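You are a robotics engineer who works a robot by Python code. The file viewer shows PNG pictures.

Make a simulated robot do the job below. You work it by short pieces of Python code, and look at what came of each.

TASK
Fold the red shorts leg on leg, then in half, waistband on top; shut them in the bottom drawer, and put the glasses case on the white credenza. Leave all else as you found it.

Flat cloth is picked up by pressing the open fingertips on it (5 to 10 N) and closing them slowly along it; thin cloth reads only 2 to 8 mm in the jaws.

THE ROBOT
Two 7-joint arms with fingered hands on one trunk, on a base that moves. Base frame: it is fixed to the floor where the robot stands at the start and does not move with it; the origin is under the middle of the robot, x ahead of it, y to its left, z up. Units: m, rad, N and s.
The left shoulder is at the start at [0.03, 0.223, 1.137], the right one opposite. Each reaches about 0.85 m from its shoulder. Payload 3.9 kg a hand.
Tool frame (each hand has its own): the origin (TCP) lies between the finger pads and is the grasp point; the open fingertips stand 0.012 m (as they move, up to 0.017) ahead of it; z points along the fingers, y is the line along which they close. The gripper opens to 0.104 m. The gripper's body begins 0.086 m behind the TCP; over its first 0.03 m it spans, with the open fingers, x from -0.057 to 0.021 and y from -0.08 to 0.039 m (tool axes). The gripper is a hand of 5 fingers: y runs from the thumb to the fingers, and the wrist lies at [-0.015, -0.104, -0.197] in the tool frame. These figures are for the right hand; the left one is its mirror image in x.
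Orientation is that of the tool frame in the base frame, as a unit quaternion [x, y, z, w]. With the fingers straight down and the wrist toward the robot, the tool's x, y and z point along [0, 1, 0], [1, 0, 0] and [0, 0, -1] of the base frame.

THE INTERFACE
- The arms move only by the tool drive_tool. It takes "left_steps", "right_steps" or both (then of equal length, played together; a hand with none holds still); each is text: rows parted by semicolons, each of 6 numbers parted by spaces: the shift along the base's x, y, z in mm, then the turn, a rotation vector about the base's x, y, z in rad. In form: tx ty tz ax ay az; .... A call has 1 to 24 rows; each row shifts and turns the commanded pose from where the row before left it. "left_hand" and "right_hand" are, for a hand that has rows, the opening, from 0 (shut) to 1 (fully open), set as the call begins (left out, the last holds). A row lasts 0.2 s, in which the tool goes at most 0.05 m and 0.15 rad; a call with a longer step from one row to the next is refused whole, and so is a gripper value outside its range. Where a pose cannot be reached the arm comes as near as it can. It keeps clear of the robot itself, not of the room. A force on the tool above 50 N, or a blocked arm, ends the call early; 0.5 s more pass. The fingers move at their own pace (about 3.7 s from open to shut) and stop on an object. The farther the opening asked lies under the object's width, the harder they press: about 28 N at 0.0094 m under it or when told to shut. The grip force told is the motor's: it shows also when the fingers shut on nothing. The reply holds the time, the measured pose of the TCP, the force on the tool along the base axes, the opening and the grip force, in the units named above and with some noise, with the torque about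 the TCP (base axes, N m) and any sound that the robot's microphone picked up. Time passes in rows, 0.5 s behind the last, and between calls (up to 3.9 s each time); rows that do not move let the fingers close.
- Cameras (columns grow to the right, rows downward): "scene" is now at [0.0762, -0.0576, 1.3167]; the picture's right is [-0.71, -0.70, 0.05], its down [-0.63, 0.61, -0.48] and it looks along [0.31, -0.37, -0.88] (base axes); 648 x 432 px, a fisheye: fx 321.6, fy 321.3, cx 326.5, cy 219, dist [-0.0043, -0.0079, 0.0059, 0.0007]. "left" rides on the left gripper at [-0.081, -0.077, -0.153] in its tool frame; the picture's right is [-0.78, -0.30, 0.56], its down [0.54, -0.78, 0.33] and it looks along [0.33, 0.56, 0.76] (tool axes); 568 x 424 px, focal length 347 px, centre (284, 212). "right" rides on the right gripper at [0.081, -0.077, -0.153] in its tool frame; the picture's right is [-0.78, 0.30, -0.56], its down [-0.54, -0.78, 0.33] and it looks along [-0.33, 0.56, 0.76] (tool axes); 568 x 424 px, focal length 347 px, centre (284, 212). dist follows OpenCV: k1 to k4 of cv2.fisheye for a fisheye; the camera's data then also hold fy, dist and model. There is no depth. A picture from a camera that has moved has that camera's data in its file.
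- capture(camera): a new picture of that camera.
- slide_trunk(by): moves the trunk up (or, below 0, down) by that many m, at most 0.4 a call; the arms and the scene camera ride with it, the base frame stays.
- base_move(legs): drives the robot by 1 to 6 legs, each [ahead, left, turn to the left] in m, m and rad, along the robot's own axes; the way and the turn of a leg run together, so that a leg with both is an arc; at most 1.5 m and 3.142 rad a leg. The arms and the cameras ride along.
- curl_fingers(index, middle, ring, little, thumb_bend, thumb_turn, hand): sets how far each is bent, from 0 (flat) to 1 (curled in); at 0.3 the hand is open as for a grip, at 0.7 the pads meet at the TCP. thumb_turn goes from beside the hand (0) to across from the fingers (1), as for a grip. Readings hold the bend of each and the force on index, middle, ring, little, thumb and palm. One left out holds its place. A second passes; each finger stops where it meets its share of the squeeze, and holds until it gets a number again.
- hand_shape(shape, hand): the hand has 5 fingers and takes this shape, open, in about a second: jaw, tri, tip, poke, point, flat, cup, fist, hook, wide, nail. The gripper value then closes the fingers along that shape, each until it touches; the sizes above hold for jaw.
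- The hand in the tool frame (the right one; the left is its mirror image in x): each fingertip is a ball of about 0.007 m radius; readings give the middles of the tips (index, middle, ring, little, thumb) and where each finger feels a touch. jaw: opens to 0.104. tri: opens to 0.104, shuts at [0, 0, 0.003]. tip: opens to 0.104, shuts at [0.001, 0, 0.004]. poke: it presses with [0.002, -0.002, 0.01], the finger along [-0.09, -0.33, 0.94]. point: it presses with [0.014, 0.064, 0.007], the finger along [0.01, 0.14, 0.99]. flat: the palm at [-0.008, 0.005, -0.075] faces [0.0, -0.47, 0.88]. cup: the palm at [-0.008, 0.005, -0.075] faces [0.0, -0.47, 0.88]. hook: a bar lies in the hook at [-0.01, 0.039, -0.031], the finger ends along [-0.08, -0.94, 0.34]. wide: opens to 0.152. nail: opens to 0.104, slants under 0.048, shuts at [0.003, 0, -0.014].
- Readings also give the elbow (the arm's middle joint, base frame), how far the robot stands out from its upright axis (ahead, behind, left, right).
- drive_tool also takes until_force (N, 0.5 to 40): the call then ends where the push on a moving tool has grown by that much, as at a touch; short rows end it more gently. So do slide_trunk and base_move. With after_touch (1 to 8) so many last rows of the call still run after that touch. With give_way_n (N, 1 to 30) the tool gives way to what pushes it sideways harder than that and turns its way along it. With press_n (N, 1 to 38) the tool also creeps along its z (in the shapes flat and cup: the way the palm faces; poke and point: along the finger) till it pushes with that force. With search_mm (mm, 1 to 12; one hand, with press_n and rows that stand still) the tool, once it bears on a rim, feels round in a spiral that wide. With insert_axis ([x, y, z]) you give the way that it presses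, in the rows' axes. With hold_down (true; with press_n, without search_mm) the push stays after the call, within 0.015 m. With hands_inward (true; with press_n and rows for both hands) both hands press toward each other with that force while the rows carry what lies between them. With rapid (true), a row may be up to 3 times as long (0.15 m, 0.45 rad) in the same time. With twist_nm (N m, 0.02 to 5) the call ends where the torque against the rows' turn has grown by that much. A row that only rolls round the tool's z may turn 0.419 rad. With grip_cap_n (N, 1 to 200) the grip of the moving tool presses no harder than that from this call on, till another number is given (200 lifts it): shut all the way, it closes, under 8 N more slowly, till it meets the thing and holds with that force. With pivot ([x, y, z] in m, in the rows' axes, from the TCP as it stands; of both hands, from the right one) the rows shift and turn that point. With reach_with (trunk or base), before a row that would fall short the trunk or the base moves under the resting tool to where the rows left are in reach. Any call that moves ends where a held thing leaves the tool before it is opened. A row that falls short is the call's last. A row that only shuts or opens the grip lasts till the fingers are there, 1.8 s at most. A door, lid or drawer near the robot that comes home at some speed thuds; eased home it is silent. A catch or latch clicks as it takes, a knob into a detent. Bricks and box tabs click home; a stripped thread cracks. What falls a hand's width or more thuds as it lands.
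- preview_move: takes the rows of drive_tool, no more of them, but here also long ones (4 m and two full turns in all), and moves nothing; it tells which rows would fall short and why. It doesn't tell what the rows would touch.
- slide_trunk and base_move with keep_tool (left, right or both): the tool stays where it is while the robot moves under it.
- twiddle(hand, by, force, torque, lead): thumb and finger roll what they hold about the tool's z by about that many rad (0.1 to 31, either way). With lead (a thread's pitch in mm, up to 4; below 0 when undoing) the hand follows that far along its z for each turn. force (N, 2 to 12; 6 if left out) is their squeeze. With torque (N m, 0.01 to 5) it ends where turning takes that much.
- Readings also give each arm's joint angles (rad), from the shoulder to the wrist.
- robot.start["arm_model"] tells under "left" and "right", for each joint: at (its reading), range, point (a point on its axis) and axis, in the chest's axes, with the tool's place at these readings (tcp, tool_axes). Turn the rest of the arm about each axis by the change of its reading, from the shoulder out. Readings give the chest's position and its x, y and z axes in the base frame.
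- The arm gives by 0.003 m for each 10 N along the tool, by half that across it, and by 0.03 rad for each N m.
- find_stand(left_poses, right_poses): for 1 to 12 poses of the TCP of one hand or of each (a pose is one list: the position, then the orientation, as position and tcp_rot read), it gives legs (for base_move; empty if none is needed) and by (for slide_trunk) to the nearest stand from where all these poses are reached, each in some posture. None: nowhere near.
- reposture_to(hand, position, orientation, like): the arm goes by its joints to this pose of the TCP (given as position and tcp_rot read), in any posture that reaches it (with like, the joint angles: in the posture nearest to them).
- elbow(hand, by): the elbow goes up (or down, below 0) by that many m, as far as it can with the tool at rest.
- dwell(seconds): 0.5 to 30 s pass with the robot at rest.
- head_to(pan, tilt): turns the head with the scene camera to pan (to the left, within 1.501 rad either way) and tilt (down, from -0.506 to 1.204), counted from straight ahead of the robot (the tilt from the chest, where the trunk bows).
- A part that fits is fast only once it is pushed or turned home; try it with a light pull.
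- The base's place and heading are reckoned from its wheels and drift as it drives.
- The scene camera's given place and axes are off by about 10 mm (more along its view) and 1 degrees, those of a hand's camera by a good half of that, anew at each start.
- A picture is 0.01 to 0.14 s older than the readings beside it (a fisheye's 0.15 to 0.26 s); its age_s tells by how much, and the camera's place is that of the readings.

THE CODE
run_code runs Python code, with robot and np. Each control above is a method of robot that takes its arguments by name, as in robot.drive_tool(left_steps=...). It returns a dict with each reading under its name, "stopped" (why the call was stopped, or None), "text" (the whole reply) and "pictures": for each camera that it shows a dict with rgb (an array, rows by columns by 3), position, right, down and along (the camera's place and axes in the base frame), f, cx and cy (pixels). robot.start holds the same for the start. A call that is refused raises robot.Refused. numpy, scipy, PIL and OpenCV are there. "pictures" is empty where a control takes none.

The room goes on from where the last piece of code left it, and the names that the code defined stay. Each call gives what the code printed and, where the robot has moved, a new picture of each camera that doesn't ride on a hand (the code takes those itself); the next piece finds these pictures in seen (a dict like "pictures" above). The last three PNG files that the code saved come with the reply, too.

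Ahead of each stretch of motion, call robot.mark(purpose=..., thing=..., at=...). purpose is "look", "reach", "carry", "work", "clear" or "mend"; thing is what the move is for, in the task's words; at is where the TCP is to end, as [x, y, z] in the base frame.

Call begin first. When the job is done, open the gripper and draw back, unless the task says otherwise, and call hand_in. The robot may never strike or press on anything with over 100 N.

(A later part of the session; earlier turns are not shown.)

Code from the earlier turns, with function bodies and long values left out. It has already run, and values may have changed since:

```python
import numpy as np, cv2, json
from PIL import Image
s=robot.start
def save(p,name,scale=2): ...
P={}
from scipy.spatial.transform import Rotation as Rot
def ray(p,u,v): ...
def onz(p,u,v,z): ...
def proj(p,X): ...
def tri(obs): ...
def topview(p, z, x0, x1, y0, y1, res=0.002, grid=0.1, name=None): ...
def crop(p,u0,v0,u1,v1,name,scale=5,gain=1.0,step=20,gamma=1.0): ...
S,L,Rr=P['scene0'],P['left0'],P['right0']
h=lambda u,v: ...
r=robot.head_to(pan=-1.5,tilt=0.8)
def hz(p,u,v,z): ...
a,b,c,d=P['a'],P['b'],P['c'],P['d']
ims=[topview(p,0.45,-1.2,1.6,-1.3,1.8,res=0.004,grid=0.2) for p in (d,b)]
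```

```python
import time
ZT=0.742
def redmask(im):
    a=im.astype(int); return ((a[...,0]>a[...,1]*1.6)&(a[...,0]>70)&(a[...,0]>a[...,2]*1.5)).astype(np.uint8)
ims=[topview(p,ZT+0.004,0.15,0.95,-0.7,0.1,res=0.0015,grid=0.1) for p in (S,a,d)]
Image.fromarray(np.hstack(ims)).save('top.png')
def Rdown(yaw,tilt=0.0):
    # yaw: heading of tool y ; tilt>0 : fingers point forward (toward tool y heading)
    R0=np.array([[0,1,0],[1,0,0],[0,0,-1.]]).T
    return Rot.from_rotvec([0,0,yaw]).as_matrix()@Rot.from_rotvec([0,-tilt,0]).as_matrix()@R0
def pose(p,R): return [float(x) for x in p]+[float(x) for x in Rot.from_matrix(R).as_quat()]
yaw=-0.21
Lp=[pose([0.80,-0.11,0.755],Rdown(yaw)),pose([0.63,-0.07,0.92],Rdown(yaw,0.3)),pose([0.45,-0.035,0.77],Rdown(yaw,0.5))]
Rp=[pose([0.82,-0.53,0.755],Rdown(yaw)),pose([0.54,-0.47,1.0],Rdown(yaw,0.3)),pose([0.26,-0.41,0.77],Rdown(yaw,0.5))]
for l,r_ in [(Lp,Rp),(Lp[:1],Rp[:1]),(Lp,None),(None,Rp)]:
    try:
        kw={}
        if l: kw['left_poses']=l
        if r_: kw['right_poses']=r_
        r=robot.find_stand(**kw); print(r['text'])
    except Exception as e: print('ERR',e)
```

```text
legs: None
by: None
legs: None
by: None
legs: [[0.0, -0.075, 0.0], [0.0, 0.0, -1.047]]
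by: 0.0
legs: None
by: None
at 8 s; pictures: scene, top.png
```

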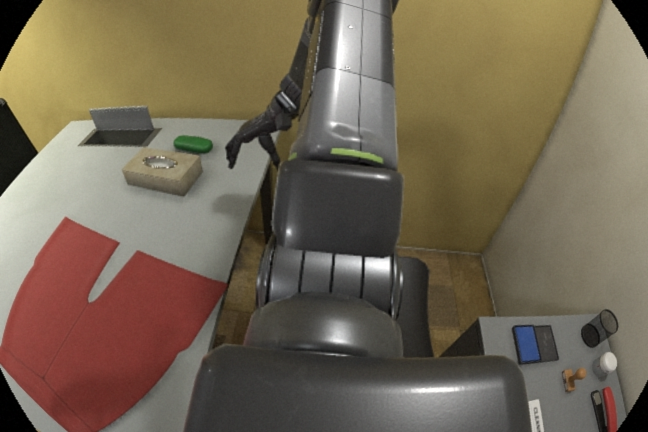

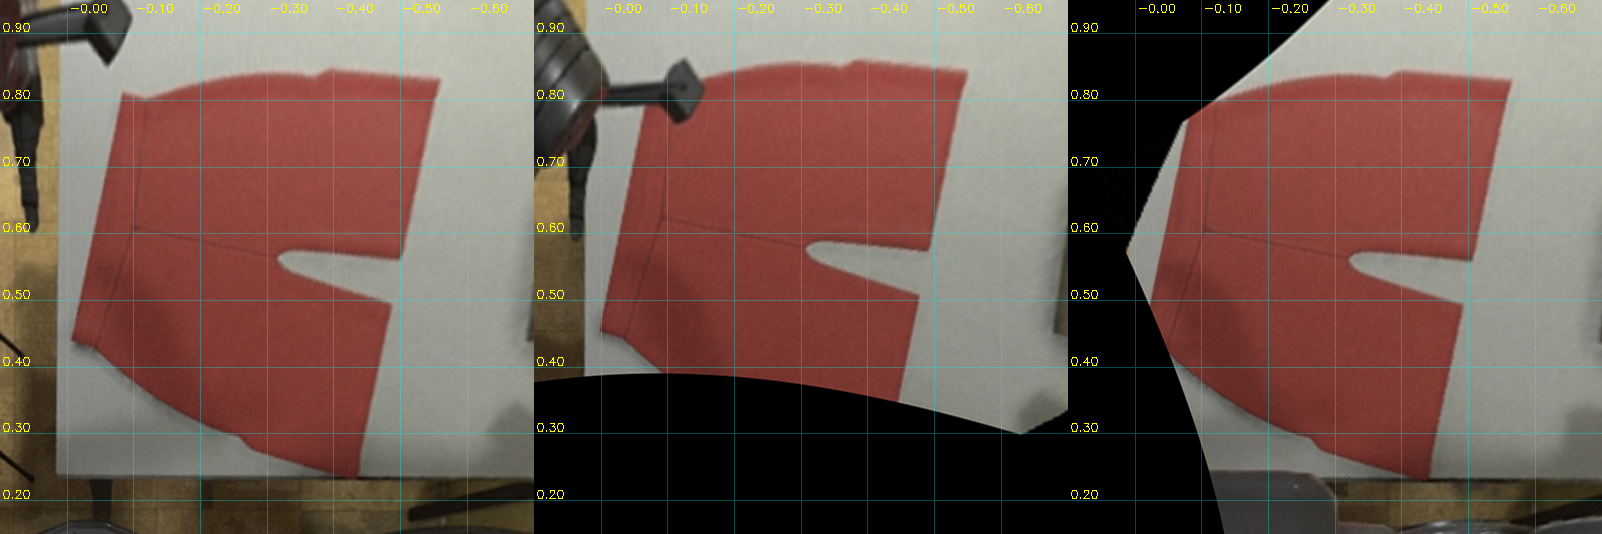

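```python
st=robot.dwell if False else None
cur=dict(s)
def Rq(q): return Rot.from_quat(q).as_matrix()
def rowto(p0,R0,p1,R1):
    d=(np.array(p1)-np.array(p0))*1000; w=Rot.from_matrix(R1@R0.T).as_rotvec()
    return ' '.join('%.2f'%x for x in d)+' '+' '.join('%.4f'%x for x in w)
def pv(hand,p,R):
    r=robot.preview_move(**{hand+'_steps':rowto(cur[hand+'_position'],Rq(cur[hand+'_tcp_rot']),p,R)})
    return r['text']
for p in ([0.82,-0.53,0.755],[0.78,-0.3,0.755],[0.74,-0.3,0.755],[0.85,-0.25,0.755],[0.45,-0.25,0.1],[0.6,-0.25,0.1],[0.35,-0.3,0.2],[0.7,-0.25,0.2],[0.6,-0.25,0.3]):
    print(p,pv('right',p,Rdown(0)))
    print()
```

```text
[0.82, -0.53, 0.755] right hand would fall short: row 1 (row 1: the arm is stretched; short by 0.2 m and 0.0 rad; no clear posture reaches the last pose from here; it does with the base 0.2 m ahead and 0.0 to the left and the trunk moved by -0.15; with reach_with the robot looks for a place from which the rows are in reach)
right fingertips at the last pose, as now bent (base frame): [[0.878, -0.523, 0.753], [0.879, -0.54, 0.752], [0.879, -0.557, 0.756], [0.877, -0.572, 0.776], [0.761, -0.529, 0.754]]

[0.78, -0.3, 0.755] right hand would fall short: row 1 (row 1: joint 1, 2 at its end (1 is at the shoulder); short by 0.203 m and 0.0 rad; the last pose is in reach with the trunk moved by -0.2 m; with reach_with the robot looks for a place from which the rows are in reach)
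right fingertips at the last pose, as now bent (base frame): [[0.838, -0.293, 0.753], [0.839, -0.31, 0.752], [0.839, -0.327, 0.756], [0.837, -0.342, 0.776], [0.721, -0.299, 0.754]]

[0.74, -0.3, 0.755] right hand would fall short: row 1 (row 1: joint 1, 2 at its end (1 is at the shoulder); short by 0.165 m and 0.0 rad; the last pose is in reach with the trunk moved by -0.1 m; with reach_with the robot looks for a place from which the rows are in reach)
right fingertips at the last pose, as now bent (base frame): [[0.798, -0.293, 0.753], [0.799, -0.31, 0.752], [0.799, -0.327, 0.756], [0.797, -0.342, 0.776], [0.681, -0.299, 0.754]]

[0.85, -0.25, 0.755] right hand would fall short: row 1 (row 1: joint 1, 2, 7 at its end (1 is at the shoulder); short by 0.277 m and 0.0 rad; the last pose is in reach with the trunk moved by -0.2 m; with reach_with the robot looks for a place from which the rows are in reach)
right fingertips at the last pose, as now bent (base frame): [[0.908, -0.243, 0.753], [0.909, -0.26, 0.752], [0.909, -0.277, 0.756], [0.907, -0.292, 0.776], [0.791, -0.249, 0.754]]

[0.45, -0.25, 0.1] right hand would fall short: row 1 (row 1: the arm is stretched; short by 0.331 m and 0.0 rad; the last pose is in reach with the trunk moved by -0.25 m; with reach_with the robot looks for a place from which the rows are in reach)
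right fingertips at the last pose, as now bent (base frame): [[0.508, -0.243, 0.098], [0.509, -0.26, 0.097], [0.509, -0.277, 0.101], [0.507, -0.292, 0.121], [0.391, -0.249, 0.099]]

[0.6, -0.25, 0.1] right hand would fall short: row 1 (row 1: the arm is stretched; short by 0.407 m and 0.0 rad; no clear posture reaches the last pose from here; with reach_with the robot looks for a place from which the rows are in reach)
right fingertips at the last pose, as now bent (base frame): [[0.658, -0.243, 0.098], [0.659, -0.26, 0.097], [0.659, -0.277, 0.101], [0.657, -0.292, 0.121], [0.541, -0.249, 0.099]]

[0.35, -0.3, 0.2] right hand would fall short: row 1 (row 1: the arm is stretched; short by 0.184 m and 0.0 rad; the last pose is in reach with the trunk moved by -0.2 m; with reach_with the robot looks for a place from which the rows are in reach)
right fingertips at the last pose, as now bent (base frame): [[0.408, -0.293, 0.198], [0.409, -0.31, 0.197], [0.409, -0.327, 0.201], [0.407, -0.342, 0.221], [0.291, -0.299, 0.199]]

[0.7, -0.25, 0.2] right hand would fall short: row 1 (row 1: joint 1 at its end (1 is at the shoulder); short by 0.669 m and 0.0 rad; the last pose is in reach with the trunk moved by -0.25 m; with reach_with the robot looks for a place from which the rows are in reach)
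right fingertips at the last pose, as now bent (base frame): [[0.758, -0.243, 0.198], [0.759, -0.26, 0.197], [0.759, -0.277, 0.201], [0.757, -0.292, 0.221], [0.641, -0.249, 0.199]]

[0.6, -0.25, 0.3] right hand would fall short: row 1 (row 1: the arm is stretched; short by 0.205 m and 0.0 rad; the last pose is in reach with the trunk moved by -0.2 m; with reach_with the robot looks for a place from which the rows are in reach)
right fingertips at the last pose, as now bent (base frame): [[0.658, -0.243, 0.298], [0.659, -0.26, 0.297], [0.659, -0.277, 0.301], [0.657, -0.292, 0.321], [0.541, -0.249, 0.299]]
at 8 s; pictures: scene
```

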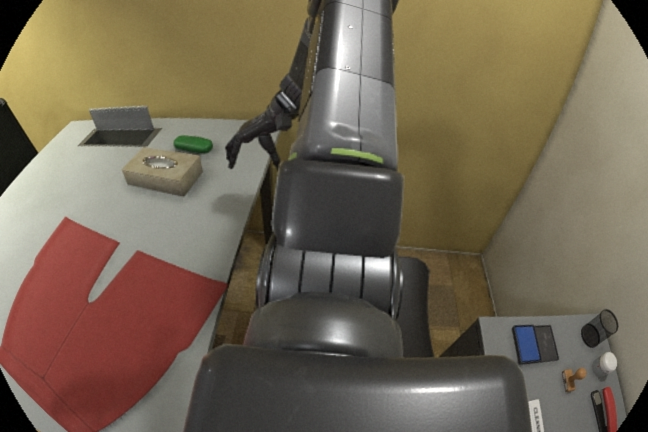

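```python
import re
def short(t):
    t=t.split('\n')[0]
    m=re.search(r'in reach with the trunk moved by (-?[\d.]+)',t)
    if m: return 'T'+m.group(1)
    m=re.search(r'with the base (.*?);',t)
    if m: return 'B '+m.group(1)
    if 'no clear' in t: return 'no'
    return t[:150]
t0=time.time()
for z in (0.755,0.4,0.15):
    for x in np.arange(0.5 if z<0.5 else 0.66,0.96,0.04):
        print(z,round(x,2),short(pv('right',[x,-0.225,z],Rdown(0))))
print(time.time()-t0)
for yw in (0,-0.21,-0.4):
  for p in ([0.80,-0.53,0.755],[0.80,-0.50,0.755],[0.82,-0.45,0.755]):
    print(yw,p,short(pv('right',p,Rdown(yw))))
print(short(pv('left',[0.79,-0.10,0.755],Rdown(-0.21))),short(pv('left',[0.79,-0.10,0.755],Rdown(-0.4))))
```

```text
0.755 0.66 every row is in reach
0.755 0.7 right hand would fall short: row 1 (row 1: joint 1, 2 at its end (1 is at the shoulder); short by 0.148 m and 0.0 rad; another posture of the arm reac
0.755 0.74 right hand would fall short: row 1 (row 1: joint 1, 2 at its end (1 is at the shoulder); short by 0.182 m and 0.0 rad; another posture of the arm reac
0.755 0.78 T-0.15
0.755 0.82 T-0.25
0.755 0.86 T-0.25
0.755 0.9 B 0.2 m ahead and 0.0 to the left and the trunk moved by -0.15
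0.755 0.94 B 0.2 m ahead and 0.0 to the left and the trunk moved by -0.15
0.4 0.5 T-0.1
0.4 0.54 T-0.1
0.4 0.58 T-0.15
0.4 0.62 T-0.15
0.4 0.66 T-0.2
0.4 0.7 T-0.2
0.4 0.74 T-0.25
0.4 0.78 T-0.25
0.4 0.82 T-0.25
0.4 0.86 B 0.3 m ahead and 0.0 to the left and the trunk moved by -0.15
0.4 0.9 B 0.3 m ahead and 0.0 to the left and the trunk moved by -0.15
0.4 0.94 B 0.3 m ahead and 0.0 to the left and the trunk moved by -0.15
0.15 0.5 T-0.25
0.15 0.54 T-0.25
0.15 0.58 T-0.25
0.15 0.62 T-0.25
0.15 0.66 T-0.25
0.15 0.7 no
0.15 0.74 no
0.15 0.78 no
0.15 0.82 no
0.15 0.86 no
0.15 0.9 no
0.15 0.94 no
8.36332654953003
0 [0.8, -0.53, 0.755] B 0.141 m ahead and -0.141 to the left
0 [0.8, -0.5, 0.755] T-0.25
0 [0.82, -0.45, 0.755] T-0.25
-0.21 [0.8, -0.53, 0.755] T-0.25
-0.21 [0.8, -0.5, 0.755] T-0.25
-0.21 [0.82, -0.45, 0.755] T-0.25
-0.4 [0.8, -0.53, 0.755] T-0.25
-0.4 [0.8, -0.5, 0.755] T-0.2
-0.4 [0.82, -0.45, 0.755] T-0.2
T-0.25 T-0.25
at 8 s; pictures: scene
```

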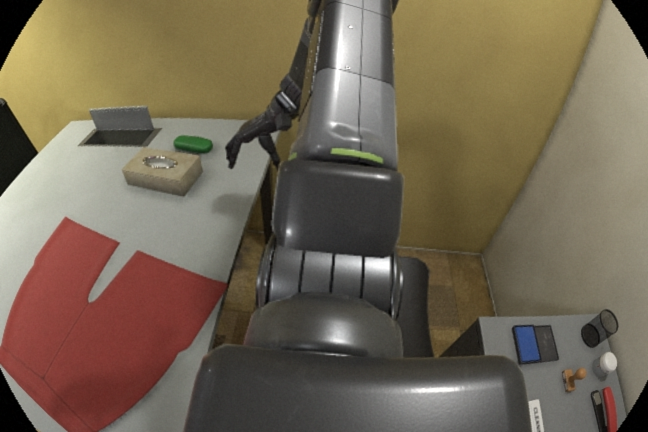

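```python
from scipy.optimize import least_squares
AM=s['arm_model']
def chestT(r): 
    return np.array(r['chest position']),np.array(r['chest axes']).T
def rotm(ax,t):
    ax=ax/np.linalg.norm(ax);K=np.array([[0,-ax[2],ax[1]],[ax[2],0,-ax[0]],[-ax[1],ax[0],0]]);return np.eye(3)+np.sin(t)*K+(1-np.cos(t))*K@K
def fk(hand,q,ch):
    m=AM[hand]; R=np.eye(3); t=np.zeros(3); pts=[]
    for i in range(7):
        p=np.array(m['point'][i]); pts.append(R@p+t)
        Ri=rotm(np.array(m['axis'][i]),q[i]-m['at'][i])
        t=t+R@(p-Ri@p); R=R@Ri
    P_=R@np.array(m['tcp'])+t; Rt=R@np.array(m['tool_axes']).T
    c0,C=ch
    return C@P_+c0,C@Rt,np.array([C@p+c0 for p in pts])
def ik(hand,p,R,ch,q0,w=0.01,margin=0.08):
    rg=np.array(AM[hand]['range']); lo=rg[:,0]+margin; hi=rg[:,1]-margin
    q0=np.clip(q0,lo+1e-3,hi-1e-3)
    def f(q):
        P_,Rt,_=fk(hand,q,ch)
        return np.r_[(P_-p)*10,Rot.from_matrix(Rt@R.T).as_rotvec()*2,w*(q-q0)]
    r=least_squares(f,q0,bounds=(lo,hi),max_nfev=60)
    P_,Rt,pts=fk(hand,r.x,ch)
    return r.x,np.linalg.norm(P_-p),np.linalg.norm(Rot.from_matrix(Rt@R.T).as_rotvec()),pts
ch=chestT(s)
for hd in ('left','right'):
    print(fk(hd,s[hd+'_joint angles'],ch)[0],s[hd+'_position'])
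def fs(l=None,r_=None):
    kw={}
    if l: kw['left_poses']=l
    if r_: kw['right_poses']=r_
    try: return robot.find_stand(**kw)['text'].replace('\n',' ')
    except Exception as e: return 'ERR '+str(e)
print('fold no drag tilt',fs([pose([0.46,-0.04,0.755],Rdown(-0.21)),pose([0.78,-0.10,0.77],Rdown(-0.3,0.5))],[pose([0.29,-0.41,0.755],Rdown(-0.21)),pose([0.80,-0.52,0.77],Rdown(-0.3,0.5))]))
for dx in (0.05,0.1,0.15,0.2):
    print('fold drag',dx,fs([pose([0.46,-0.04,0.755],Rdown(-0.21)),pose([0.78-dx,-0.10,0.77],Rdown(-0.21))],[pose([0.29,-0.41,0.755],Rdown(-0.21)),pose([0.80-dx,-0.52,0.77],Rdown(-0.21))]))
for yw,t in ((-1.57,0),(-1.57,0.4),(-1.2,0.4)):
    print('case',yw,t,fs(None,[pose([0.52,-0.96,0.765],Rdown(yw,t))]),'|',fs([pose([0.52,-0.96,0.765],Rdown(yw,t))]))
for yw in (-1.57,-2.3,3.14):
    ps=[pose([-0.34,-0.22,0.22],Rdown(yw,0.4)),pose([-0.05,-0.22,0.22],Rdown(yw,0.4))]
    print('drawer',yw,fs(None,ps),'|',fs(ps))
crop(d,400,280,648,432,'c1.png',scale=5,gamma=0.6)
```

```text
[0.5491 0.0357 0.8992] [0.5494, 0.0333, 0.8988]
[ 0.2187 -0.6693  0.8993] [0.2185, -0.672, 0.8967]
fold no drag tilt legs: None by: None
fold drag 0.05 legs: None by: None
fold drag 0.1 legs: None by: None
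fold drag 0.15 legs: None by: None
fold drag 0.2 legs: [] by: 0.0
case -1.57 0 legs: None by: None | legs: None by: None
case -1.57 0.4 legs: None by: None | legs: None by: None
case -1.2 0.4 legs: None by: None | legs: None by: None
drawer -1.57 legs: [[-0.075, 0.15, 0.0], [0.0, 0.0, -1.047]] by: -0.2 | legs: None by: None
drawer -2.3 legs: [[0.0, 0.15, 0.0], [0.0, 0.0, -1.047]] by: -0.2 | legs: None by: None
drawer 3.14 legs: None by: None | legs: None by: None
at 8 s; pictures: scene, c1.png
```

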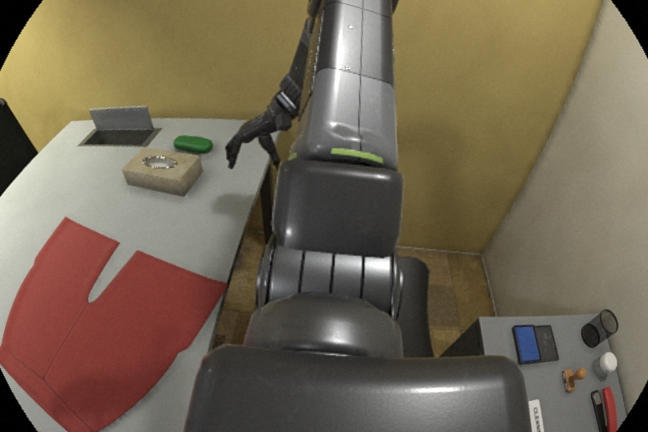

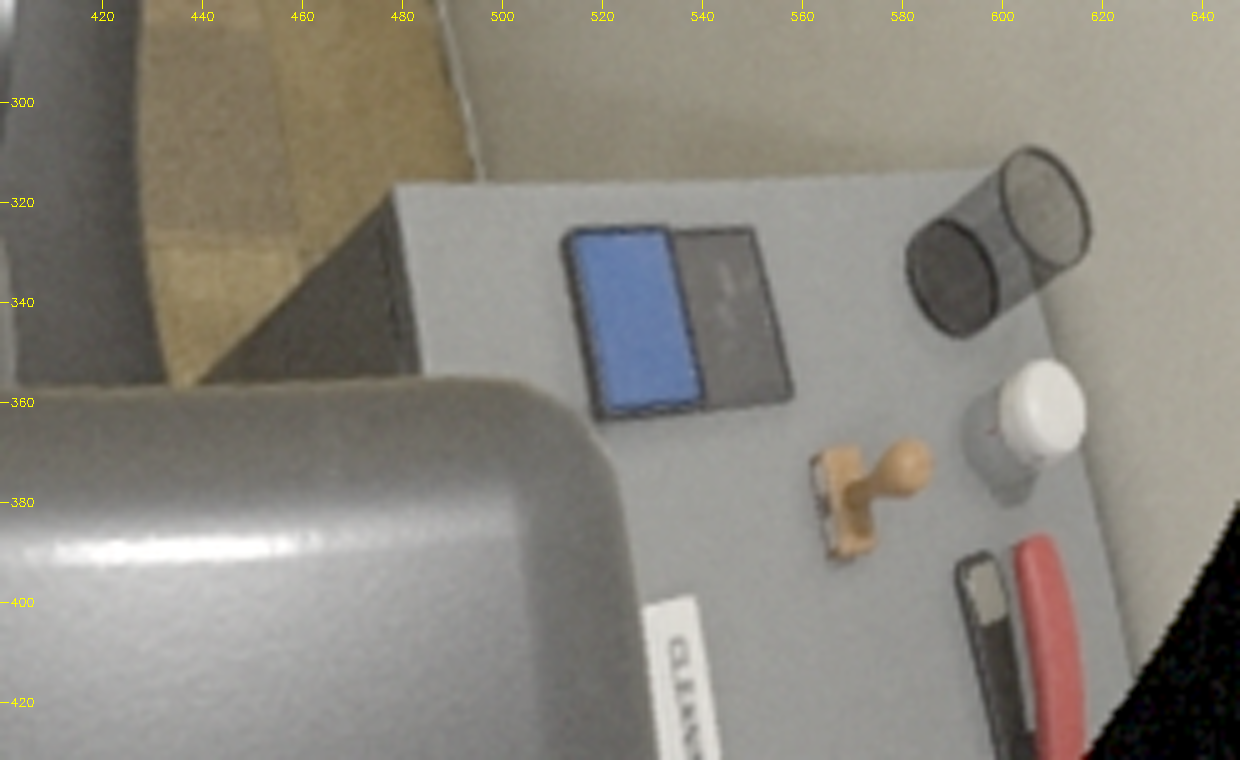

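```python
crop(d,110,120,240,210,'c1.png',scale=8,step=10)
crop(S,320,20,450,110,'c2.png',scale=8,step=10)
for p in (S,d):
    g=np.asarray(p['rgb']).astype(int); m=(g[...,1]>g[...,0]*1.5)&(g[...,1]>g[...,2]*1.3)&(g[...,1]>40)
    vv,uu=np.nonzero(m); 
    X=np.array([onz(p,u,v,ZT+0.018) for u,v in zip(uu,vv)]); print(len(X),np.median(X,0),np.percentile(X,1,axis=0),np.percentile(X,99,axis=0))
for y in (-0.96,):
  for yw in (-0.8,-1.2,-1.57):
    for t in (0.6,0.9,1.2):
        print('case',y,yw,t,fs(None,[pose([0.50,y,0.775],Rdown(yw,t))]),'|',fs([pose([0.50,y,0.775],Rdown(yw,t))]))
for y in (-0.7,-0.75,-0.8,-0.85,-0.9):
    print('vert',y,fs(None,[pose([0.50,y,0.775],Rdown(-1.1,0))]),'|',fs([pose([0.50,y,0.775],Rdown(-1.1,0))]))
```

```text
474 [ 0.5027 -0.93    0.76  ] [ 0.4352 -0.9752  0.76  ] [ 0.5809 -0.886   0.76  ]
468 [ 0.5021 -0.9385  0.76  ] [ 0.4337 -0.9823  0.76  ] [ 0.5813 -0.8934  0.76  ]
case -0.96 -0.8 0.6 legs: None by: None | legs: None by: None
case -0.96 -0.8 0.9 legs: None by: None | legs: None by: None
case -0.96 -0.8 1.2 legs: None by: None | legs: None by: None
case -0.96 -1.2 0.6 legs: None by: None | legs: None by: None
case -0.96 -1.2 0.9 legs: None by: None | legs: None by: None
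case -0.96 -1.2 1.2 legs: None by: None | legs: None by: None
case -0.96 -1.57 0.6 legs: None by: None | legs: None by: None
case -0.96 -1.57 0.9 legs: None by: None | legs: None by: None
case -0.96 -1.57 1.2 legs: None by: None | legs: None by: None
vert -0.7 legs: [] by: -0.2 | legs: [[0.0, -0.075, 0.0], [0.0, 0.0, -1.571]] by: -0.2
vert -0.75 legs: [] by: -0.2 | legs: [[0.0, -0.075, 0.0], [0.0, 0.0, -1.571]] by: -0.2
vert -0.8 legs: [] by: -0.2 | legs: [[0.0, -0.075, 0.0], [0.0, 0.0, -1.571]] by: -0.2
vert -0.85 legs: None by: None | legs: None by: None
vert -0.9 legs: None by: None | legs: None by: None
at 8 s; pictures: scene, c1.png, c2.png
```

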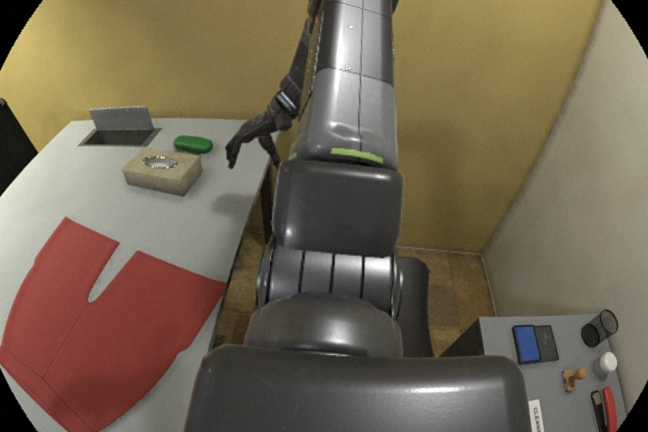

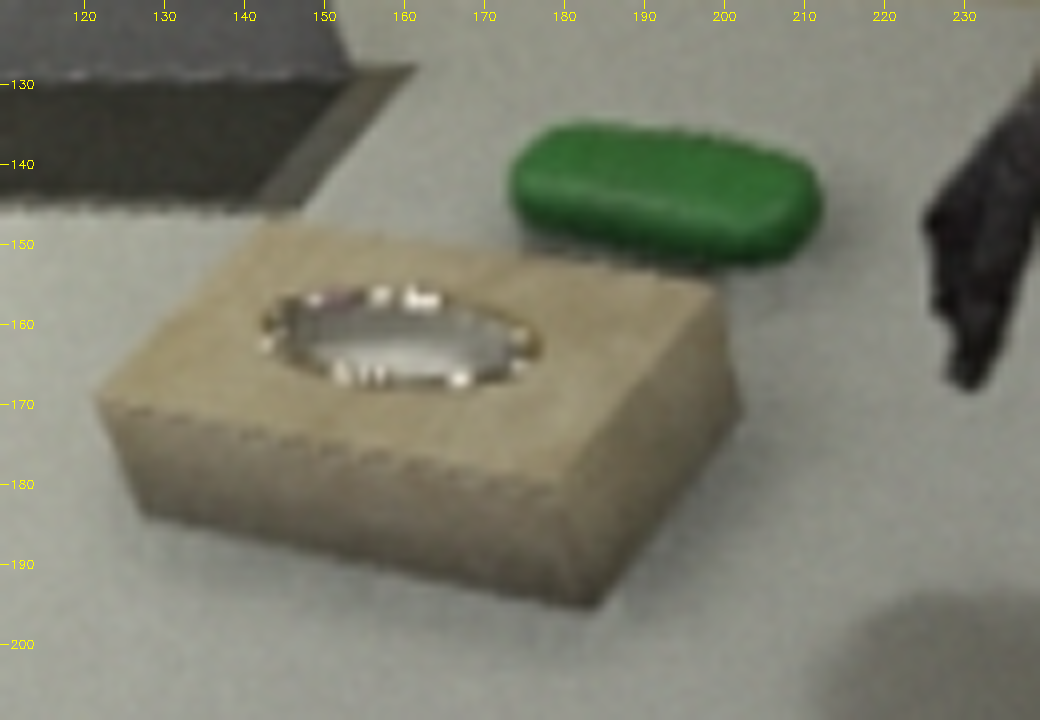

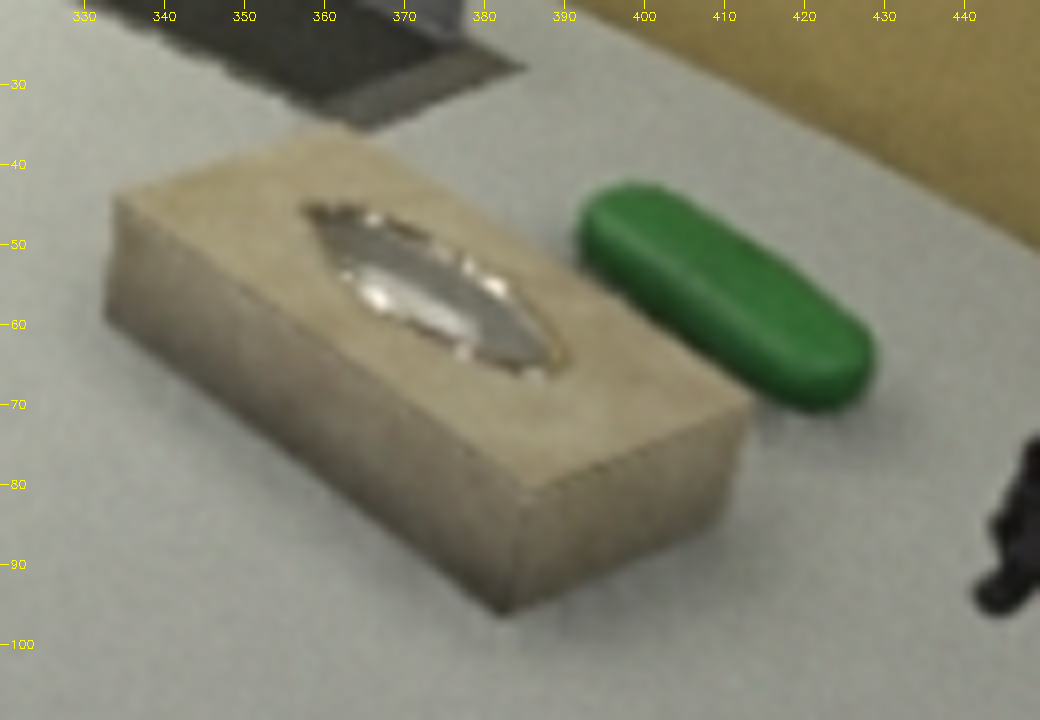

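```python
for yl in (-0.21,-0.4,-0.55):
  for t in (0,0.08,0.15):
    pl=[0.773,-0.11,0.755]; pr=[0.805,-0.518,0.755]
    print(yl,t,short(pv('left',pl,Rdown(yl,t))),short(pv('right',pr,Rdown(yl,t))),'|',fs([pose(pl,Rdown(yl,t))],[pose(pr,Rdown(yl,t))]))
for z in (0.7,0.8,0.85,0.9):
    print(z,'chairR tip',hz(S,975,297,z),'right cam',hz(Rr,0,625,z),hz(Rr,340,845,z),'chairL tip',hz(a,527,542,z),hz(b,1273,728,z),hz(c,1279,481,z))
print(tri([(a,*h(527,542)),(b,*h(1273,728)),(c,*h(1279,481))]))
crop(S,390,130,520,260,'c1.png',scale=7,gamma=0.55)
crop(L,100,250,480,424,'c2.png',scale=3,gamma=0.5)
```

```text
-0.21 0 T-0.2 T-0.25 | legs: None by: None
-0.21 0.08 T-0.2 T-0.25 | legs: None by: None
-0.21 0.15 T-0.25 T-0.2 | legs: None by: None
-0.4 0 T-0.2 T-0.25 | legs: None by: None
-0.4 0.08 T-0.2 T-0.2 | legs: None by: None
-0.4 0.15 T-0.25 T-0.2 | legs: None by: None
-0.55 0 T-0.2 T-0.25 | legs: None by: None
-0.55 0.08 T-0.2 T-0.2 | legs: None by: None
-0.55 0.15 T-0.25 T-0.2 | legs: None by: None
0.7 chairR tip [ 0.1289 -0.8247  0.7   ] right cam [ 0.1663 -0.5507  0.7   ] [ 0.1388 -0.7123  0.7   ] chairL tip [0.9311 0.305  0.7   ] [0.9187 0.2983 0.7   ] [0.9321 0.2904 0.7   ]
0.8 chairR tip [ 0.1204 -0.7003  0.8   ] right cam [ 0.1594 -0.562   0.8   ] [ 0.1398 -0.6773  0.8   ] chairL tip [0.8111 0.2604 0.8   ] [0.7881 0.269  0.8   ] [0.7868 0.2556 0.8   ]
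0.85 chairR tip [ 0.1161 -0.6381  0.85  ] right cam [ 0.1559 -0.5676  0.85  ] [ 0.1403 -0.6598  0.85  ] chairL tip [0.7512 0.238  0.85  ] [0.7228 0.2544 0.85  ] [0.7142 0.2383 0.85  ]
0.9 chairR tip [ 0.1118 -0.5759  0.9   ] right cam [ 0.1525 -0.5733  0.9   ] [ 0.1407 -0.6423  0.9   ] chairL tip [0.6912 0.2157 0.9   ] [0.6575 0.2398 0.9   ] [0.6415 0.2209 0.9   ]
(array([0.8862, 0.2864, 0.7313]), [0.0056, 0.0064, 0.0068])
at 8 s; pictures: scene, c1.png, c2.png
```

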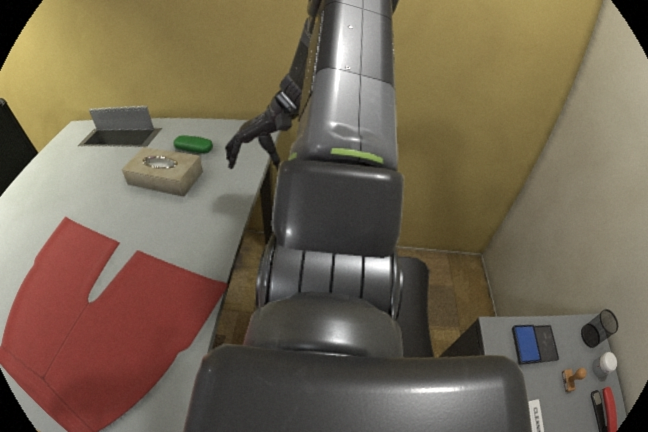

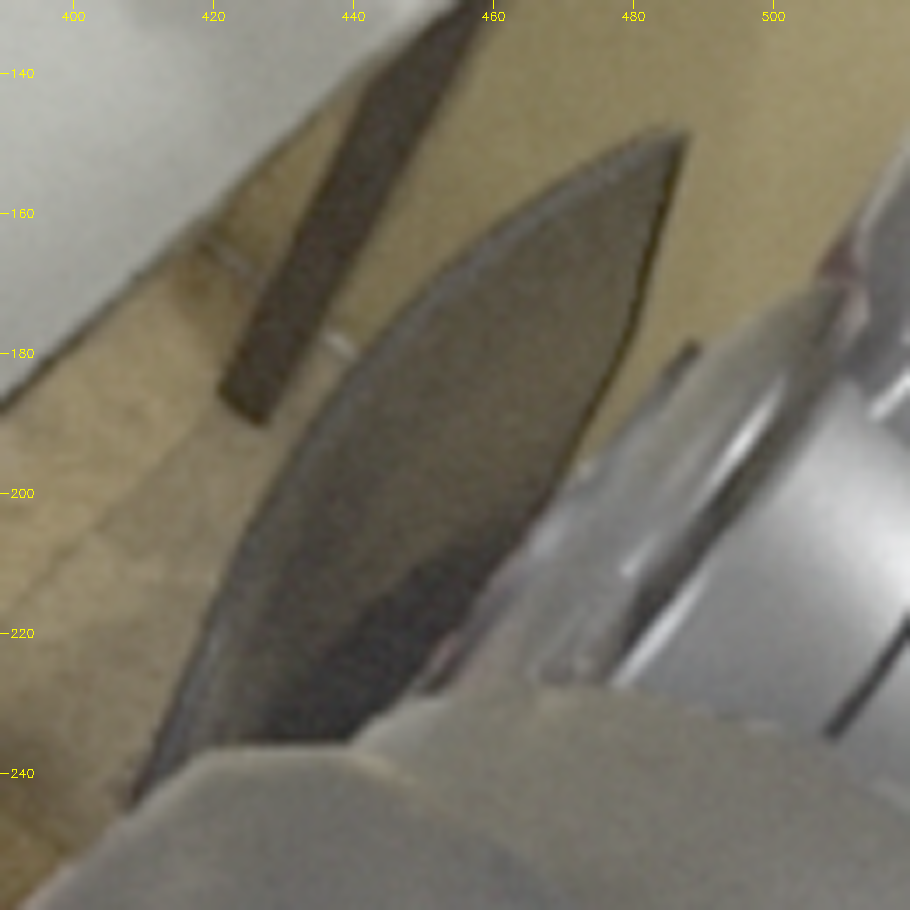

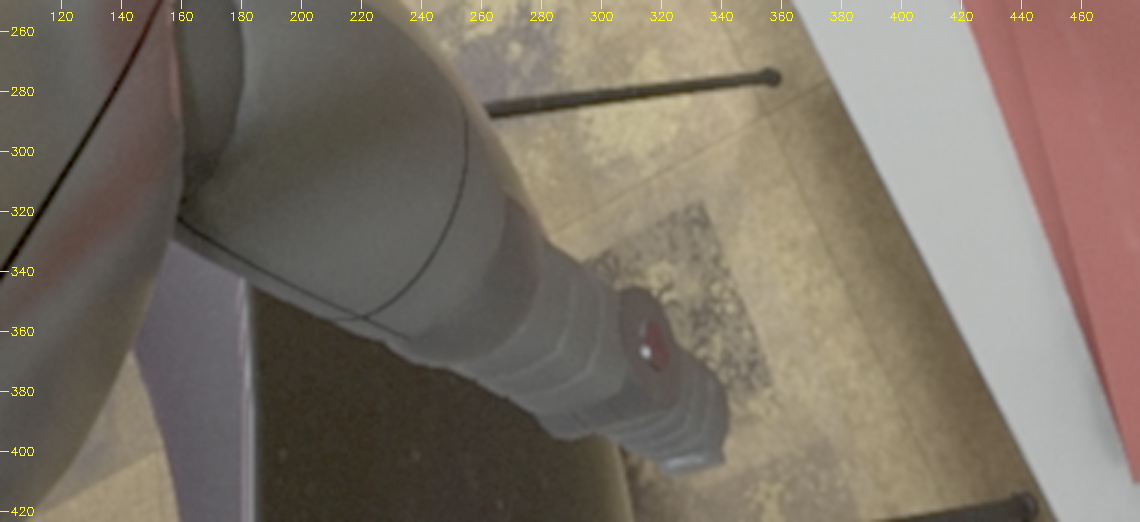

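```python
def lvl(p):
    t=short(pv('right',p,Rdown(0)))
    if t.startswith('T'): return float(t[1:])
    if t.startswith('B') or t=='no': return -9
    return 0
res={}
for L_ in (-0.1,-0.2,-0.25):
    pts=[]
    for z in {-0.1:(0.4,0.5,0.6),-0.2:(0.2,0.3,0.45,0.6,0.755),-0.25:(0.1,0.2,0.4,0.6,0.755)}[L_]:
        lo,hi=0.35,1.0
        for _ in range(7):
            m=(lo+hi)/2
            if lvl([m,-0.24,z])>=L_-1e-6: lo=m
            else: hi=m
        pts.append((lo-0.104,z+0.197))
    pts=np.array(pts)
    r=least_squares(lambda c:np.hypot(pts[:,0]-c[0],pts[:,1]-c[1])-0.628,[0.1,0.9])
    print(L_,pts.tolist(),r.x,r.fun)
```

```text
-0.1 [[0.464359375, 0.597], [0.5506875000000001, 0.6970000000000001], [0.6065468750000002, 0.7969999999999999]] [0.0336 1.0538] [-0.0001  0.0002 -0.0001]
-0.2 [[0.41865624999999995, 0.397], [0.5456093750000001, 0.497], [0.6471718750000001, 0.647], [0.692875, 0.7969999999999999], [0.7487343750000001, 0.952]] [0.1025 0.9468] [ 0.0062  0.0034 -0.0063 -0.0189  0.0183]
-0.25 [[0.48975, 0.29700000000000004], [0.6065468750000002, 0.397], [0.7335, 0.597], [0.7792031250000001, 0.7969999999999999], [0.769046875, 0.952]] [0.1519 0.8287] [ 0.002  -0.001  -0.0019  0.0001  0.0014]
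at 8 s; pictures: scene
```

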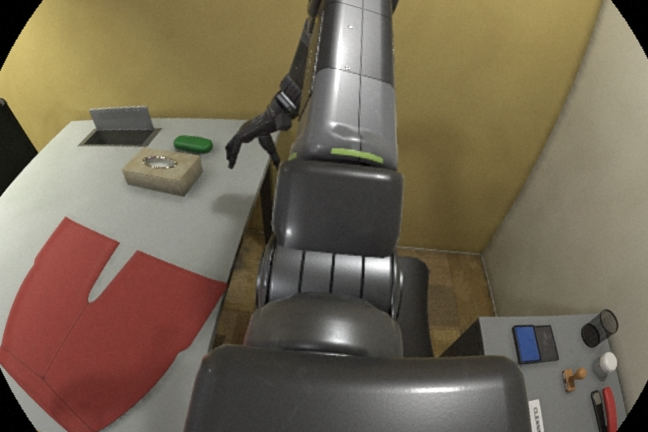

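```python
for dl,dr in [(0.02,0.02),(0.04,0.04),(0.06,0.06),(0.04,0.06),(0.06,0.04),(0.08,0.08),(0.1,0.04),(0.15,0.0),(0.0,0.15),(0.15,0.03),(0.03,0.15)]:
    print(dl,dr,fs([pose([0.773-dl,-0.11,0.755],Rdown(-0.4))],[pose([0.805-dr,-0.518,0.755],Rdown(-0.4))]))
for p in ([0.78,-0.52],[0.76,-0.55],[0.74,-0.58],[0.7,-0.65],[0.65,-0.7],[0.6,-0.78],[0.4,-0.9],[0.3,-0.95],[0.2,-1.0],[0.82,-0.2],[0.85,-0.2],[0.88,-0.2],[0.9,0.0]):
    print(p,fs(None,[pose(p+[0.8],Rdown(np.arctan2(p[1]+0.25,p[0]-0.1)))]))
```

```text
0.02 0.02 legs: None by: None
0.04 0.04 legs: None by: None
0.06 0.06 legs: [] by: -0.2
0.04 0.06 legs: [] by: -0.2
0.06 0.04 legs: None by: None
0.08 0.08 legs: [] by: -0.2
0.1 0.04 legs: None by: None
0.15 0.0 legs: None by: None
0.0 0.15 legs: None by: None
0.15 0.03 legs: None by: None
0.03 0.15 legs: None by: None
[0.78, -0.52] legs: [[0.825, -0.075, 0.0], [0.0, 0.0, -1.571]] by: 0.1
[0.76, -0.55] legs: [[0.825, -0.075, 0.0], [0.0, 0.0, -1.571]] by: 0.1
[0.74, -0.58] legs: [[0.825, -0.075, 0.0], [0.0, 0.0, -1.571]] by: 0.1
[0.7, -0.65] legs: [[0.825, -0.075, 0.0], [0.0, 0.0, -1.571]] by: 0.1
[0.65, -0.7] legs: None by: None
[0.6, -0.78] legs: None by: None
[0.4, -0.9] legs: None by: None
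[0.3, -0.95] legs: None by: None
[0.2, -1.0] legs: [[-0.6, -0.825, 0.0], [0.0, 0.0, 1.571]] by: 0.0
[0.82, -0.2] legs: [[0.15, 0.3, 0.0], [0.0, 0.0, 0.262]] by: -0.2
[0.85, -0.2] legs: [[0.15, 0.3, 0.0], [0.0, 0.0, 0.262]] by: -0.2
[0.88, -0.2] legs: [[0.15, 0.3, 0.0], [0.0, 0.0, 0.262]] by: -0.2
[0.9, 0.0] legs: [[0.15, 0.3, 0.0], [0.0, 0.0, 0.524]] by: -0.2
at 8 s; pictures: scene
```

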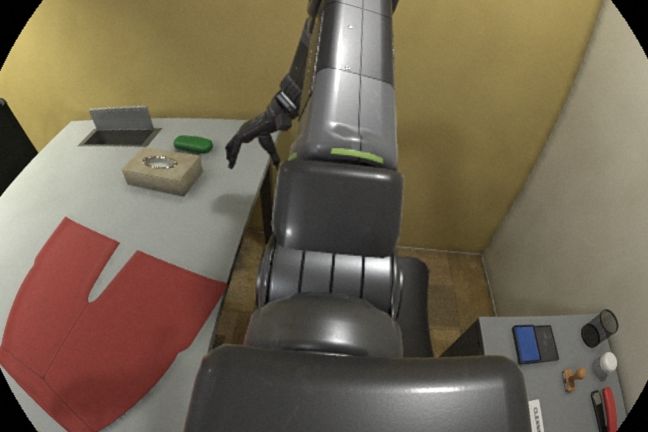

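```python
for nm,p,pts in [('S',S,[(335,511),(259,287),(767,386),(636,240),(604,210),(521,119),(493,278),(331,362)]),('L',L,[(955,821),(704,121),(925,326),(1085,817)]),('R',Rr,[(335,24)])]:
    print(nm,[hz(p,u,v,0.746)[:2].round(3).tolist() for u,v in pts])
print('table edge L',hz(L,475,5,0.742),hz(L,900,845,0.742),'R',hz(Rr,0,355,0.742),hz(Rr,570,665,0.742),'S',hz(S,438,680,0.742),hz(S,140,186,0.742))
def rows_from(p0,R0,wps):
    out=[]
    for p,R in wps:
        out.append(rowto(p0,R0,p,R)); p0,R0=p,R
    return '; '.join(out)
y0=-0.21
Lw=[([0.475,-0.045,0.83],Rdown(y0)),([0.475,-0.045,0.755],Rdown(y0)),([0.36,-0.02,0.82],Rdown(y0)),([0.50,-0.045,0.87],Rdown(y0)),([0.60,-0.07,0.78],Rdown(y0))]
Rw=[([0.28,-0.415,0.83],Rdown(y0)),([0.28,-0.415,0.755],Rdown(y0)),([0.19,-0.39,0.87],Rdown(y0+0.3)),([0.41,-0.43,0.98],Rdown(y0)),([0.63,-0.48,0.78],Rdown(y0))]
r=robot.preview_move(left_steps=rows_from(cur['left_position'],Rq(cur['left_tcp_rot']),Lw),right_steps=rows_from(cur['right_position'],Rq(cur['right_tcp_rot']),Rw))
print(r['text'])
for hd,W in (('left',Lw),('right',Rw)):
  for dz in (0,-0.085):
    q=np.array(cur[hd+'_joint angles']); ch2=(ch[0]+[0,0,dz],ch[1])
    for p,R in W:
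        q,e,ea,pts=ik(hd,np.array(p),R,ch2,q); print(hd,dz,p,q.round(2),round(e,3),round(ea,3),'elbow',pts[3].round(2))
```

```text
S [[0.441, -0.007], [0.806, -0.084], [0.235, -0.434], [0.491, -0.488], [0.562, -0.498], [0.824, -0.56], [0.566, -0.318], [0.607, -0.102]]
L [[0.46, 0.002], [0.826, -0.069], [0.63, -0.091], [0.45, -0.035]]
R [[0.505, -0.496]]
table edge L [1.1524 0.0259 0.742 ] [0.4589 0.0244 0.742 ] R [ 0.2441 -0.4978  0.742 ] [ 0.2432 -0.7726  0.742 ] S [0.238  0.0145 0.742 ] [1.3249 0.0065 0.742 ]
right hand would fall short: row 3, 4 (row 3: joint 4 at its end (1 is at the shoulder); short by 0.051 m and 0.105 rad; another posture of the arm reaches the last pose; with reach_with the robot looks for a place from which the rows are in reach)
left fingertips at the last pose, as now bent (base frame): [[0.655, -0.087, 0.778], [0.66, -0.071, 0.777], [0.664, -0.054, 0.781], [0.664, -0.039, 0.8], [0.542, -0.057, 0.779]]
right fingertips at the last pose, as now bent (base frame): [[0.688, -0.485, 0.778], [0.685, -0.502, 0.777], [0.682, -0.519, 0.781], [0.677, -0.533, 0.801], [0.572, -0.467, 0.779]]
left 0 [0.475, -0.045, 0.83] [ 0.82  0.12 -0.99  1.77  0.23 -1.63  0.85] 0.0 0.0 elbow [0.26 0.24 0.91]
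left 0 [0.475, -0.045, 0.755] [ 0.73  0.14 -1.05  1.66  0.15 -1.44  0.88] 0.0 0.0 elbow [0.24 0.25 0.88]
left 0 [0.36, -0.02, 0.82] [ 0.64  0.22 -1.09  2.16  0.1  -1.83  0.97] 0.0 0.0 elbow [0.21 0.28 0.87]
left 0 [0.5, -0.045, 0.87] [ 0.91  0.08 -0.92  1.71  0.29 -1.67  0.79] 0.0 0.0 elbow [0.28 0.23 0.93]
left 0 [0.6, -0.07, 0.78] [ 0.98 -0.07 -0.94  1.09  0.27 -1.21  0.68] 0.0 0.0 elbow [0.29 0.19 0.95]
left -0.085 [0.475, -0.045, 0.83] [ 0.97  0.06 -0.9   1.83  0.33 -1.83  0.83] 0.0 0.0 elbow [0.29 0.23 0.86]
left -0.085 [0.475, -0.045, 0.755] [ 0.84  0.12 -0.98  1.78  0.25 -1.65  0.85] 0.0 0.0 elbow [0.27 0.24 0.83]
left -0.085 [0.36, -0.02, 0.82] [ 1.13  0.27 -1.26  2.24  0.56 -1.93  1.34] 0.0 0.0 elbow [0.31 0.29 0.9 ]
left -0.085 [0.5, -0.045, 0.87] [ 1.3   0.18 -1.13  1.74  0.68 -1.69  1.05] 0.0 0.0 elbow [0.34 0.27 0.95]
left -0.085 [0.6, -0.07, 0.78] [ 1.26  0.04 -1.2   1.21  0.6  -1.3   0.87] 0.0 0.0 elbow [0.34 0.22 0.94]
right 0 [0.28, -0.415, 0.83] [ 0.5   1.95 -1.2   2.43  0.28 -0.62  1.63] 0.0 0.0 elbow [-0.01 -0.53  1.23]
right 0 [0.28, -0.415, 0.755] [ 0.46  1.74 -1.33  2.29  0.   -0.68  1.78] 0.0 0.0 elbow [ 0.02 -0.55  1.17]
right 0 [0.19, -0.39, 0.87] [ 0.68  2.28 -1.53  2.43 -0.11  0.02  1.66] 0.021 0.114 elbow [-0.08 -0.48  1.3 ]
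right 0 [0.41, -0.43, 0.98] [-0.08  2.49 -0.39  2.13  1.4  -0.23  1.16] 0.0 0.0 elbow [ 0.09 -0.43  1.39]
right 0 [0.63, -0.48, 0.78] [-1.07  2.49  0.09  1.3   1.02 -0.06  1.63] 0.05 0.06 elbow [ 0.28 -0.42  1.23]
right -0.085 [0.28, -0.415, 0.83] [ 0.29  2.32 -0.88  2.43  0.63 -0.3   1.58] 0.01 0.053 elbow [-0.   -0.47  1.26]
right -0.085 [0.28, -0.415, 0.755] [ 0.37  2.01 -1.08  2.43  0.26 -0.58  1.71] 0.001 0.005 elbow [ 0.   -0.53  1.17]
right -0.085 [0.19, -0.39, 0.87] [ 0.97  2.49 -1.31  2.43 -0.9   0.51  2.66] 0.025 0.141 elbow [-0.16 -0.44  1.21]
right -0.085 [0.41, -0.43, 0.98] [ 0.13  2.49 -0.46  1.97 -0.43  0.38  2.92] 0.014 0.175 elbow [ 0.03 -0.43  1.31]
right -0.085 [0.63, -0.48, 0.78] [-1.07  2.49  0.16  1.08 -0.3   0.28  2.92] 0.004 0.049 elbow [ 0.28 -0.42  1.14]
at 8 s; pictures: scene
```

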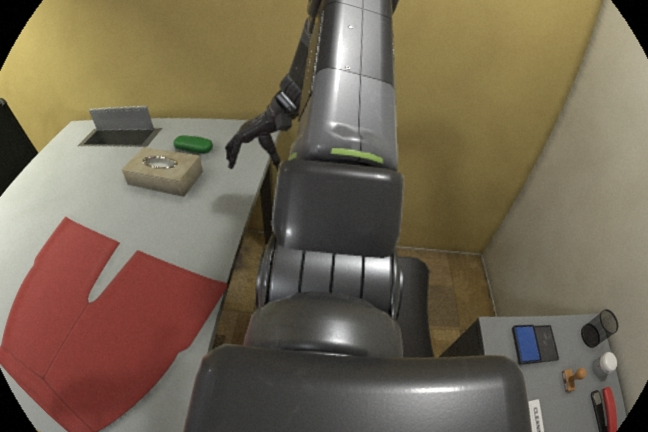

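```python
rng=np.random.default_rng(0)
def postures(hd,p,R,ch_,n=60,margin=0.05):
    rg=np.array(AM[hd]['range']); out=[]
    for i in range(n):
        q,e,ea,pts=ik(hd,np.array(p),R,ch_,rng.uniform(rg[:,0],rg[:,1]),w=0.002,margin=margin)
        if e<0.002 and ea<0.01: out.append((pts[3][2],q,pts[3],np.min(np.minimum(q-rg[:,0],rg[:,1]-q))))
    out.sort(key=lambda t:t[0]); return out
for p,R in [([0.292,-0.415,0.755],Rdown(0.1)),([0.2,-0.42,0.86],Rdown(0.5)),([0.64,-0.48,0.77],Rdown(-0.45))]:
    print(p)
    for z,q,e,m in postures('right',p,R,ch,40)[::2]: print('  ',q.round(2),e.round(2),round(m,2))
```

```text
[0.292, -0.415, 0.755]
   [ 0.04 -0.04  0.94  2.18 -2.59  1.74  2.31] [ 0.03 -0.23  0.81] 0.27
   [ 0.3  -0.19  1.15  2.18 -2.8   1.88  2.01] [ 0.11 -0.18  0.82] 0.07
   [-0.37  0.36  0.65  2.18  0.81 -1.35 -0.37] [-0.08 -0.35  0.86] 0.33
   [-0.39  0.39  0.63  2.18 -2.32  1.32  2.81] [-0.09 -0.36  0.86] 0.2
   [-0.51  0.55  0.57  2.18 -2.27  1.16  2.95] [-0.11 -0.4   0.9 ] 0.05
   [-0.65  0.73  0.52  2.18  0.89 -0.98 -0.02] [-0.11 -0.45  0.95] 0.33
   [-0.98  1.09  0.54  2.18  0.8  -0.65  0.37] [-0.09 -0.52  1.05] 0.17
   [ 1.66  0.07  2.31  2.18 -0.73 -1.52 -2.61] [ 0.36 -0.26  1.13] 0.26
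   [ 1.22  1.77 -1.95  2.18 -2.78  0.4  -2.05] [-0.01 -0.55  1.15] 0.08
   [ 1.15  1.76 -1.89  2.18 -2.81  0.4  -2.01] [-0.01 -0.55  1.15] 0.05
   [ 0.68  1.75 -1.48  2.18  0.15 -0.37  1.37] [ 0.01 -0.55  1.17] 0.33
   [-0.06  1.82 -0.86  2.18 -0.23 -0.38  1.86] [ 0.05 -0.54  1.2 ] 0.33
   [ 2.92  1.28  2.4   2.18  2.79  0.4  -1.11] [ 0.07 -0.54  1.21] 0.05
   [ 1.96  0.4   2.51  2.18 -0.86 -1.18 -2.95] [ 0.32 -0.36  1.22] 0.05
   [ 2.83  1.25  2.46  2.18 -0.43 -0.42  2.13] [ 0.08 -0.54  1.22] 0.11
   [ 2.74  1.21  2.52  2.18  2.63  0.44 -0.9 ] [ 0.09 -0.53  1.22] 0.05
   [ 2.74  1.21  2.52  2.18 -0.51 -0.44  2.25] [ 0.09 -0.53  1.22] 0.05
[0.2, -0.42, 0.86]
   [-0.27  0.35  1.13  2.33  1.3  -1.96 -0.72] [-0.06 -0.35  0.85] 0.05
   [-0.27  0.35  1.13  2.33 -1.84  1.96  2.42] [-0.06 -0.35  0.85] 0.05
   [-0.7   0.54  1.09  2.33  1.47 -1.51 -0.63] [-0.15 -0.41  0.93] 0.18
   [-0.88  0.62  1.1   2.33 -1.61  1.32  2.52] [-0.17 -0.43  0.98] 0.18
   [-1.08  0.7   1.13  2.33  1.59 -1.13 -0.62] [-0.18 -0.45  1.03] 0.07
   [ 1.75  2.34 -1.93  2.33  1.69 -0.87 -0.64] [-0.18 -0.47  1.11] 0.18
   [ 1.46  2.28 -1.82  2.33 -1.33  0.65  2.45] [-0.17 -0.48  1.17] 0.18
   [ 1.17  2.25 -1.7   2.33 -1.17  0.46  2.33] [-0.14 -0.49  1.22] 0.18
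   [1.99 0.33 2.   2.33 1.71 1.6  0.01] [ 0.32 -0.34  1.23] 0.18
   [ 2.16  0.4   2.03  2.33  1.64  1.41 -0.01] [ 0.29 -0.37  1.28] 0.18
   [ 0.66  2.24 -1.46  2.33 -0.32  0.21  1.56] [-0.07 -0.49  1.29] 0.18
   [ 2.35  0.49  2.05  2.33  1.58  1.21 -0.01] [ 0.25 -0.39  1.31] 0.18
   [ 0.47  2.26 -1.38  2.33 -2.81 -0.22 -2.2 ] [-0.04 -0.49  1.32] 0.05
   [ 0.31  2.28 -1.31  2.33 -2.37 -0.28 -2.61] [-0.01 -0.48  1.33] 0.18
   [ 0.15  2.31 -1.25  2.33 -2.12 -0.37 -2.84] [ 0.02 -0.48  1.34] 0.17
   [-0.47  2.52 -1.1   2.33  1.46  0.88  0.01] [ 0.17 -0.43  1.35] 0.05
   [-0.05  2.37 -1.19  2.33  1.22  0.51  0.14] [ 0.06 -0.47  1.36] 0.18
[0.64, -0.48, 0.77]
   [ 0.87  0.26  0.37  0.92 -0.09 -1.11 -0.01] [ 0.27 -0.32  0.93] 0.67
   [ 0.97  0.11  0.75  0.92 -0.37 -1.06 -0.23] [ 0.29 -0.27  0.95] 0.51
   [ 1.    0.08  0.83  0.92 -0.43 -1.05 -0.28] [ 0.3  -0.26  0.95] 0.48
   [ 0.89  0.64 -0.47  0.92  0.51 -1.02  0.44] [ 0.24 -0.41  0.97] 0.89
   [ 0.94  0.7  -0.65  0.92  0.61 -0.98  0.52] [ 0.24 -0.43  0.98] 0.89
   [ 0.97  0.73 -0.73  0.92  0.66 -0.96  0.56] [ 0.24 -0.43  0.99] 0.89
   [ 1.2  -0.03  1.3   0.92  2.38  0.91  2.62] [ 0.33 -0.23  1.  ] 0.37
   [ 1.1   0.8  -1.08  0.92  0.84 -0.87  0.68] [ 0.24 -0.45  1.02] 0.89
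   [ 1.43 -0.03  1.82  0.92 -1.12 -0.7  -0.73] [ 0.35 -0.23  1.06] 0.37
   [1.55 0.02 2.09 0.92 1.82 0.57 2.33] [ 0.36 -0.25  1.1 ] 0.42
   [ 1.57  0.03  2.15  0.92 -1.37 -0.54 -0.82] [ 0.36 -0.25  1.1 ] 0.42
   [ 1.62  0.76 -2.27  0.92  1.43 -0.51  0.94] [ 0.28 -0.44  1.12] 0.3
   [1.64 0.09 2.33 0.92 1.61 0.45 2.3 ] [ 0.36 -0.27  1.12] 0.23
   [ 1.7   0.7  -2.52  0.92 -1.54  0.41 -2.19] [ 0.29 -0.42  1.14] 0.05
   [1.7  0.15 2.52 0.92 1.41 0.35 2.31] [ 0.35 -0.28  1.14] 0.05
at 8 s; pictures: none, as the robot has not moved
```

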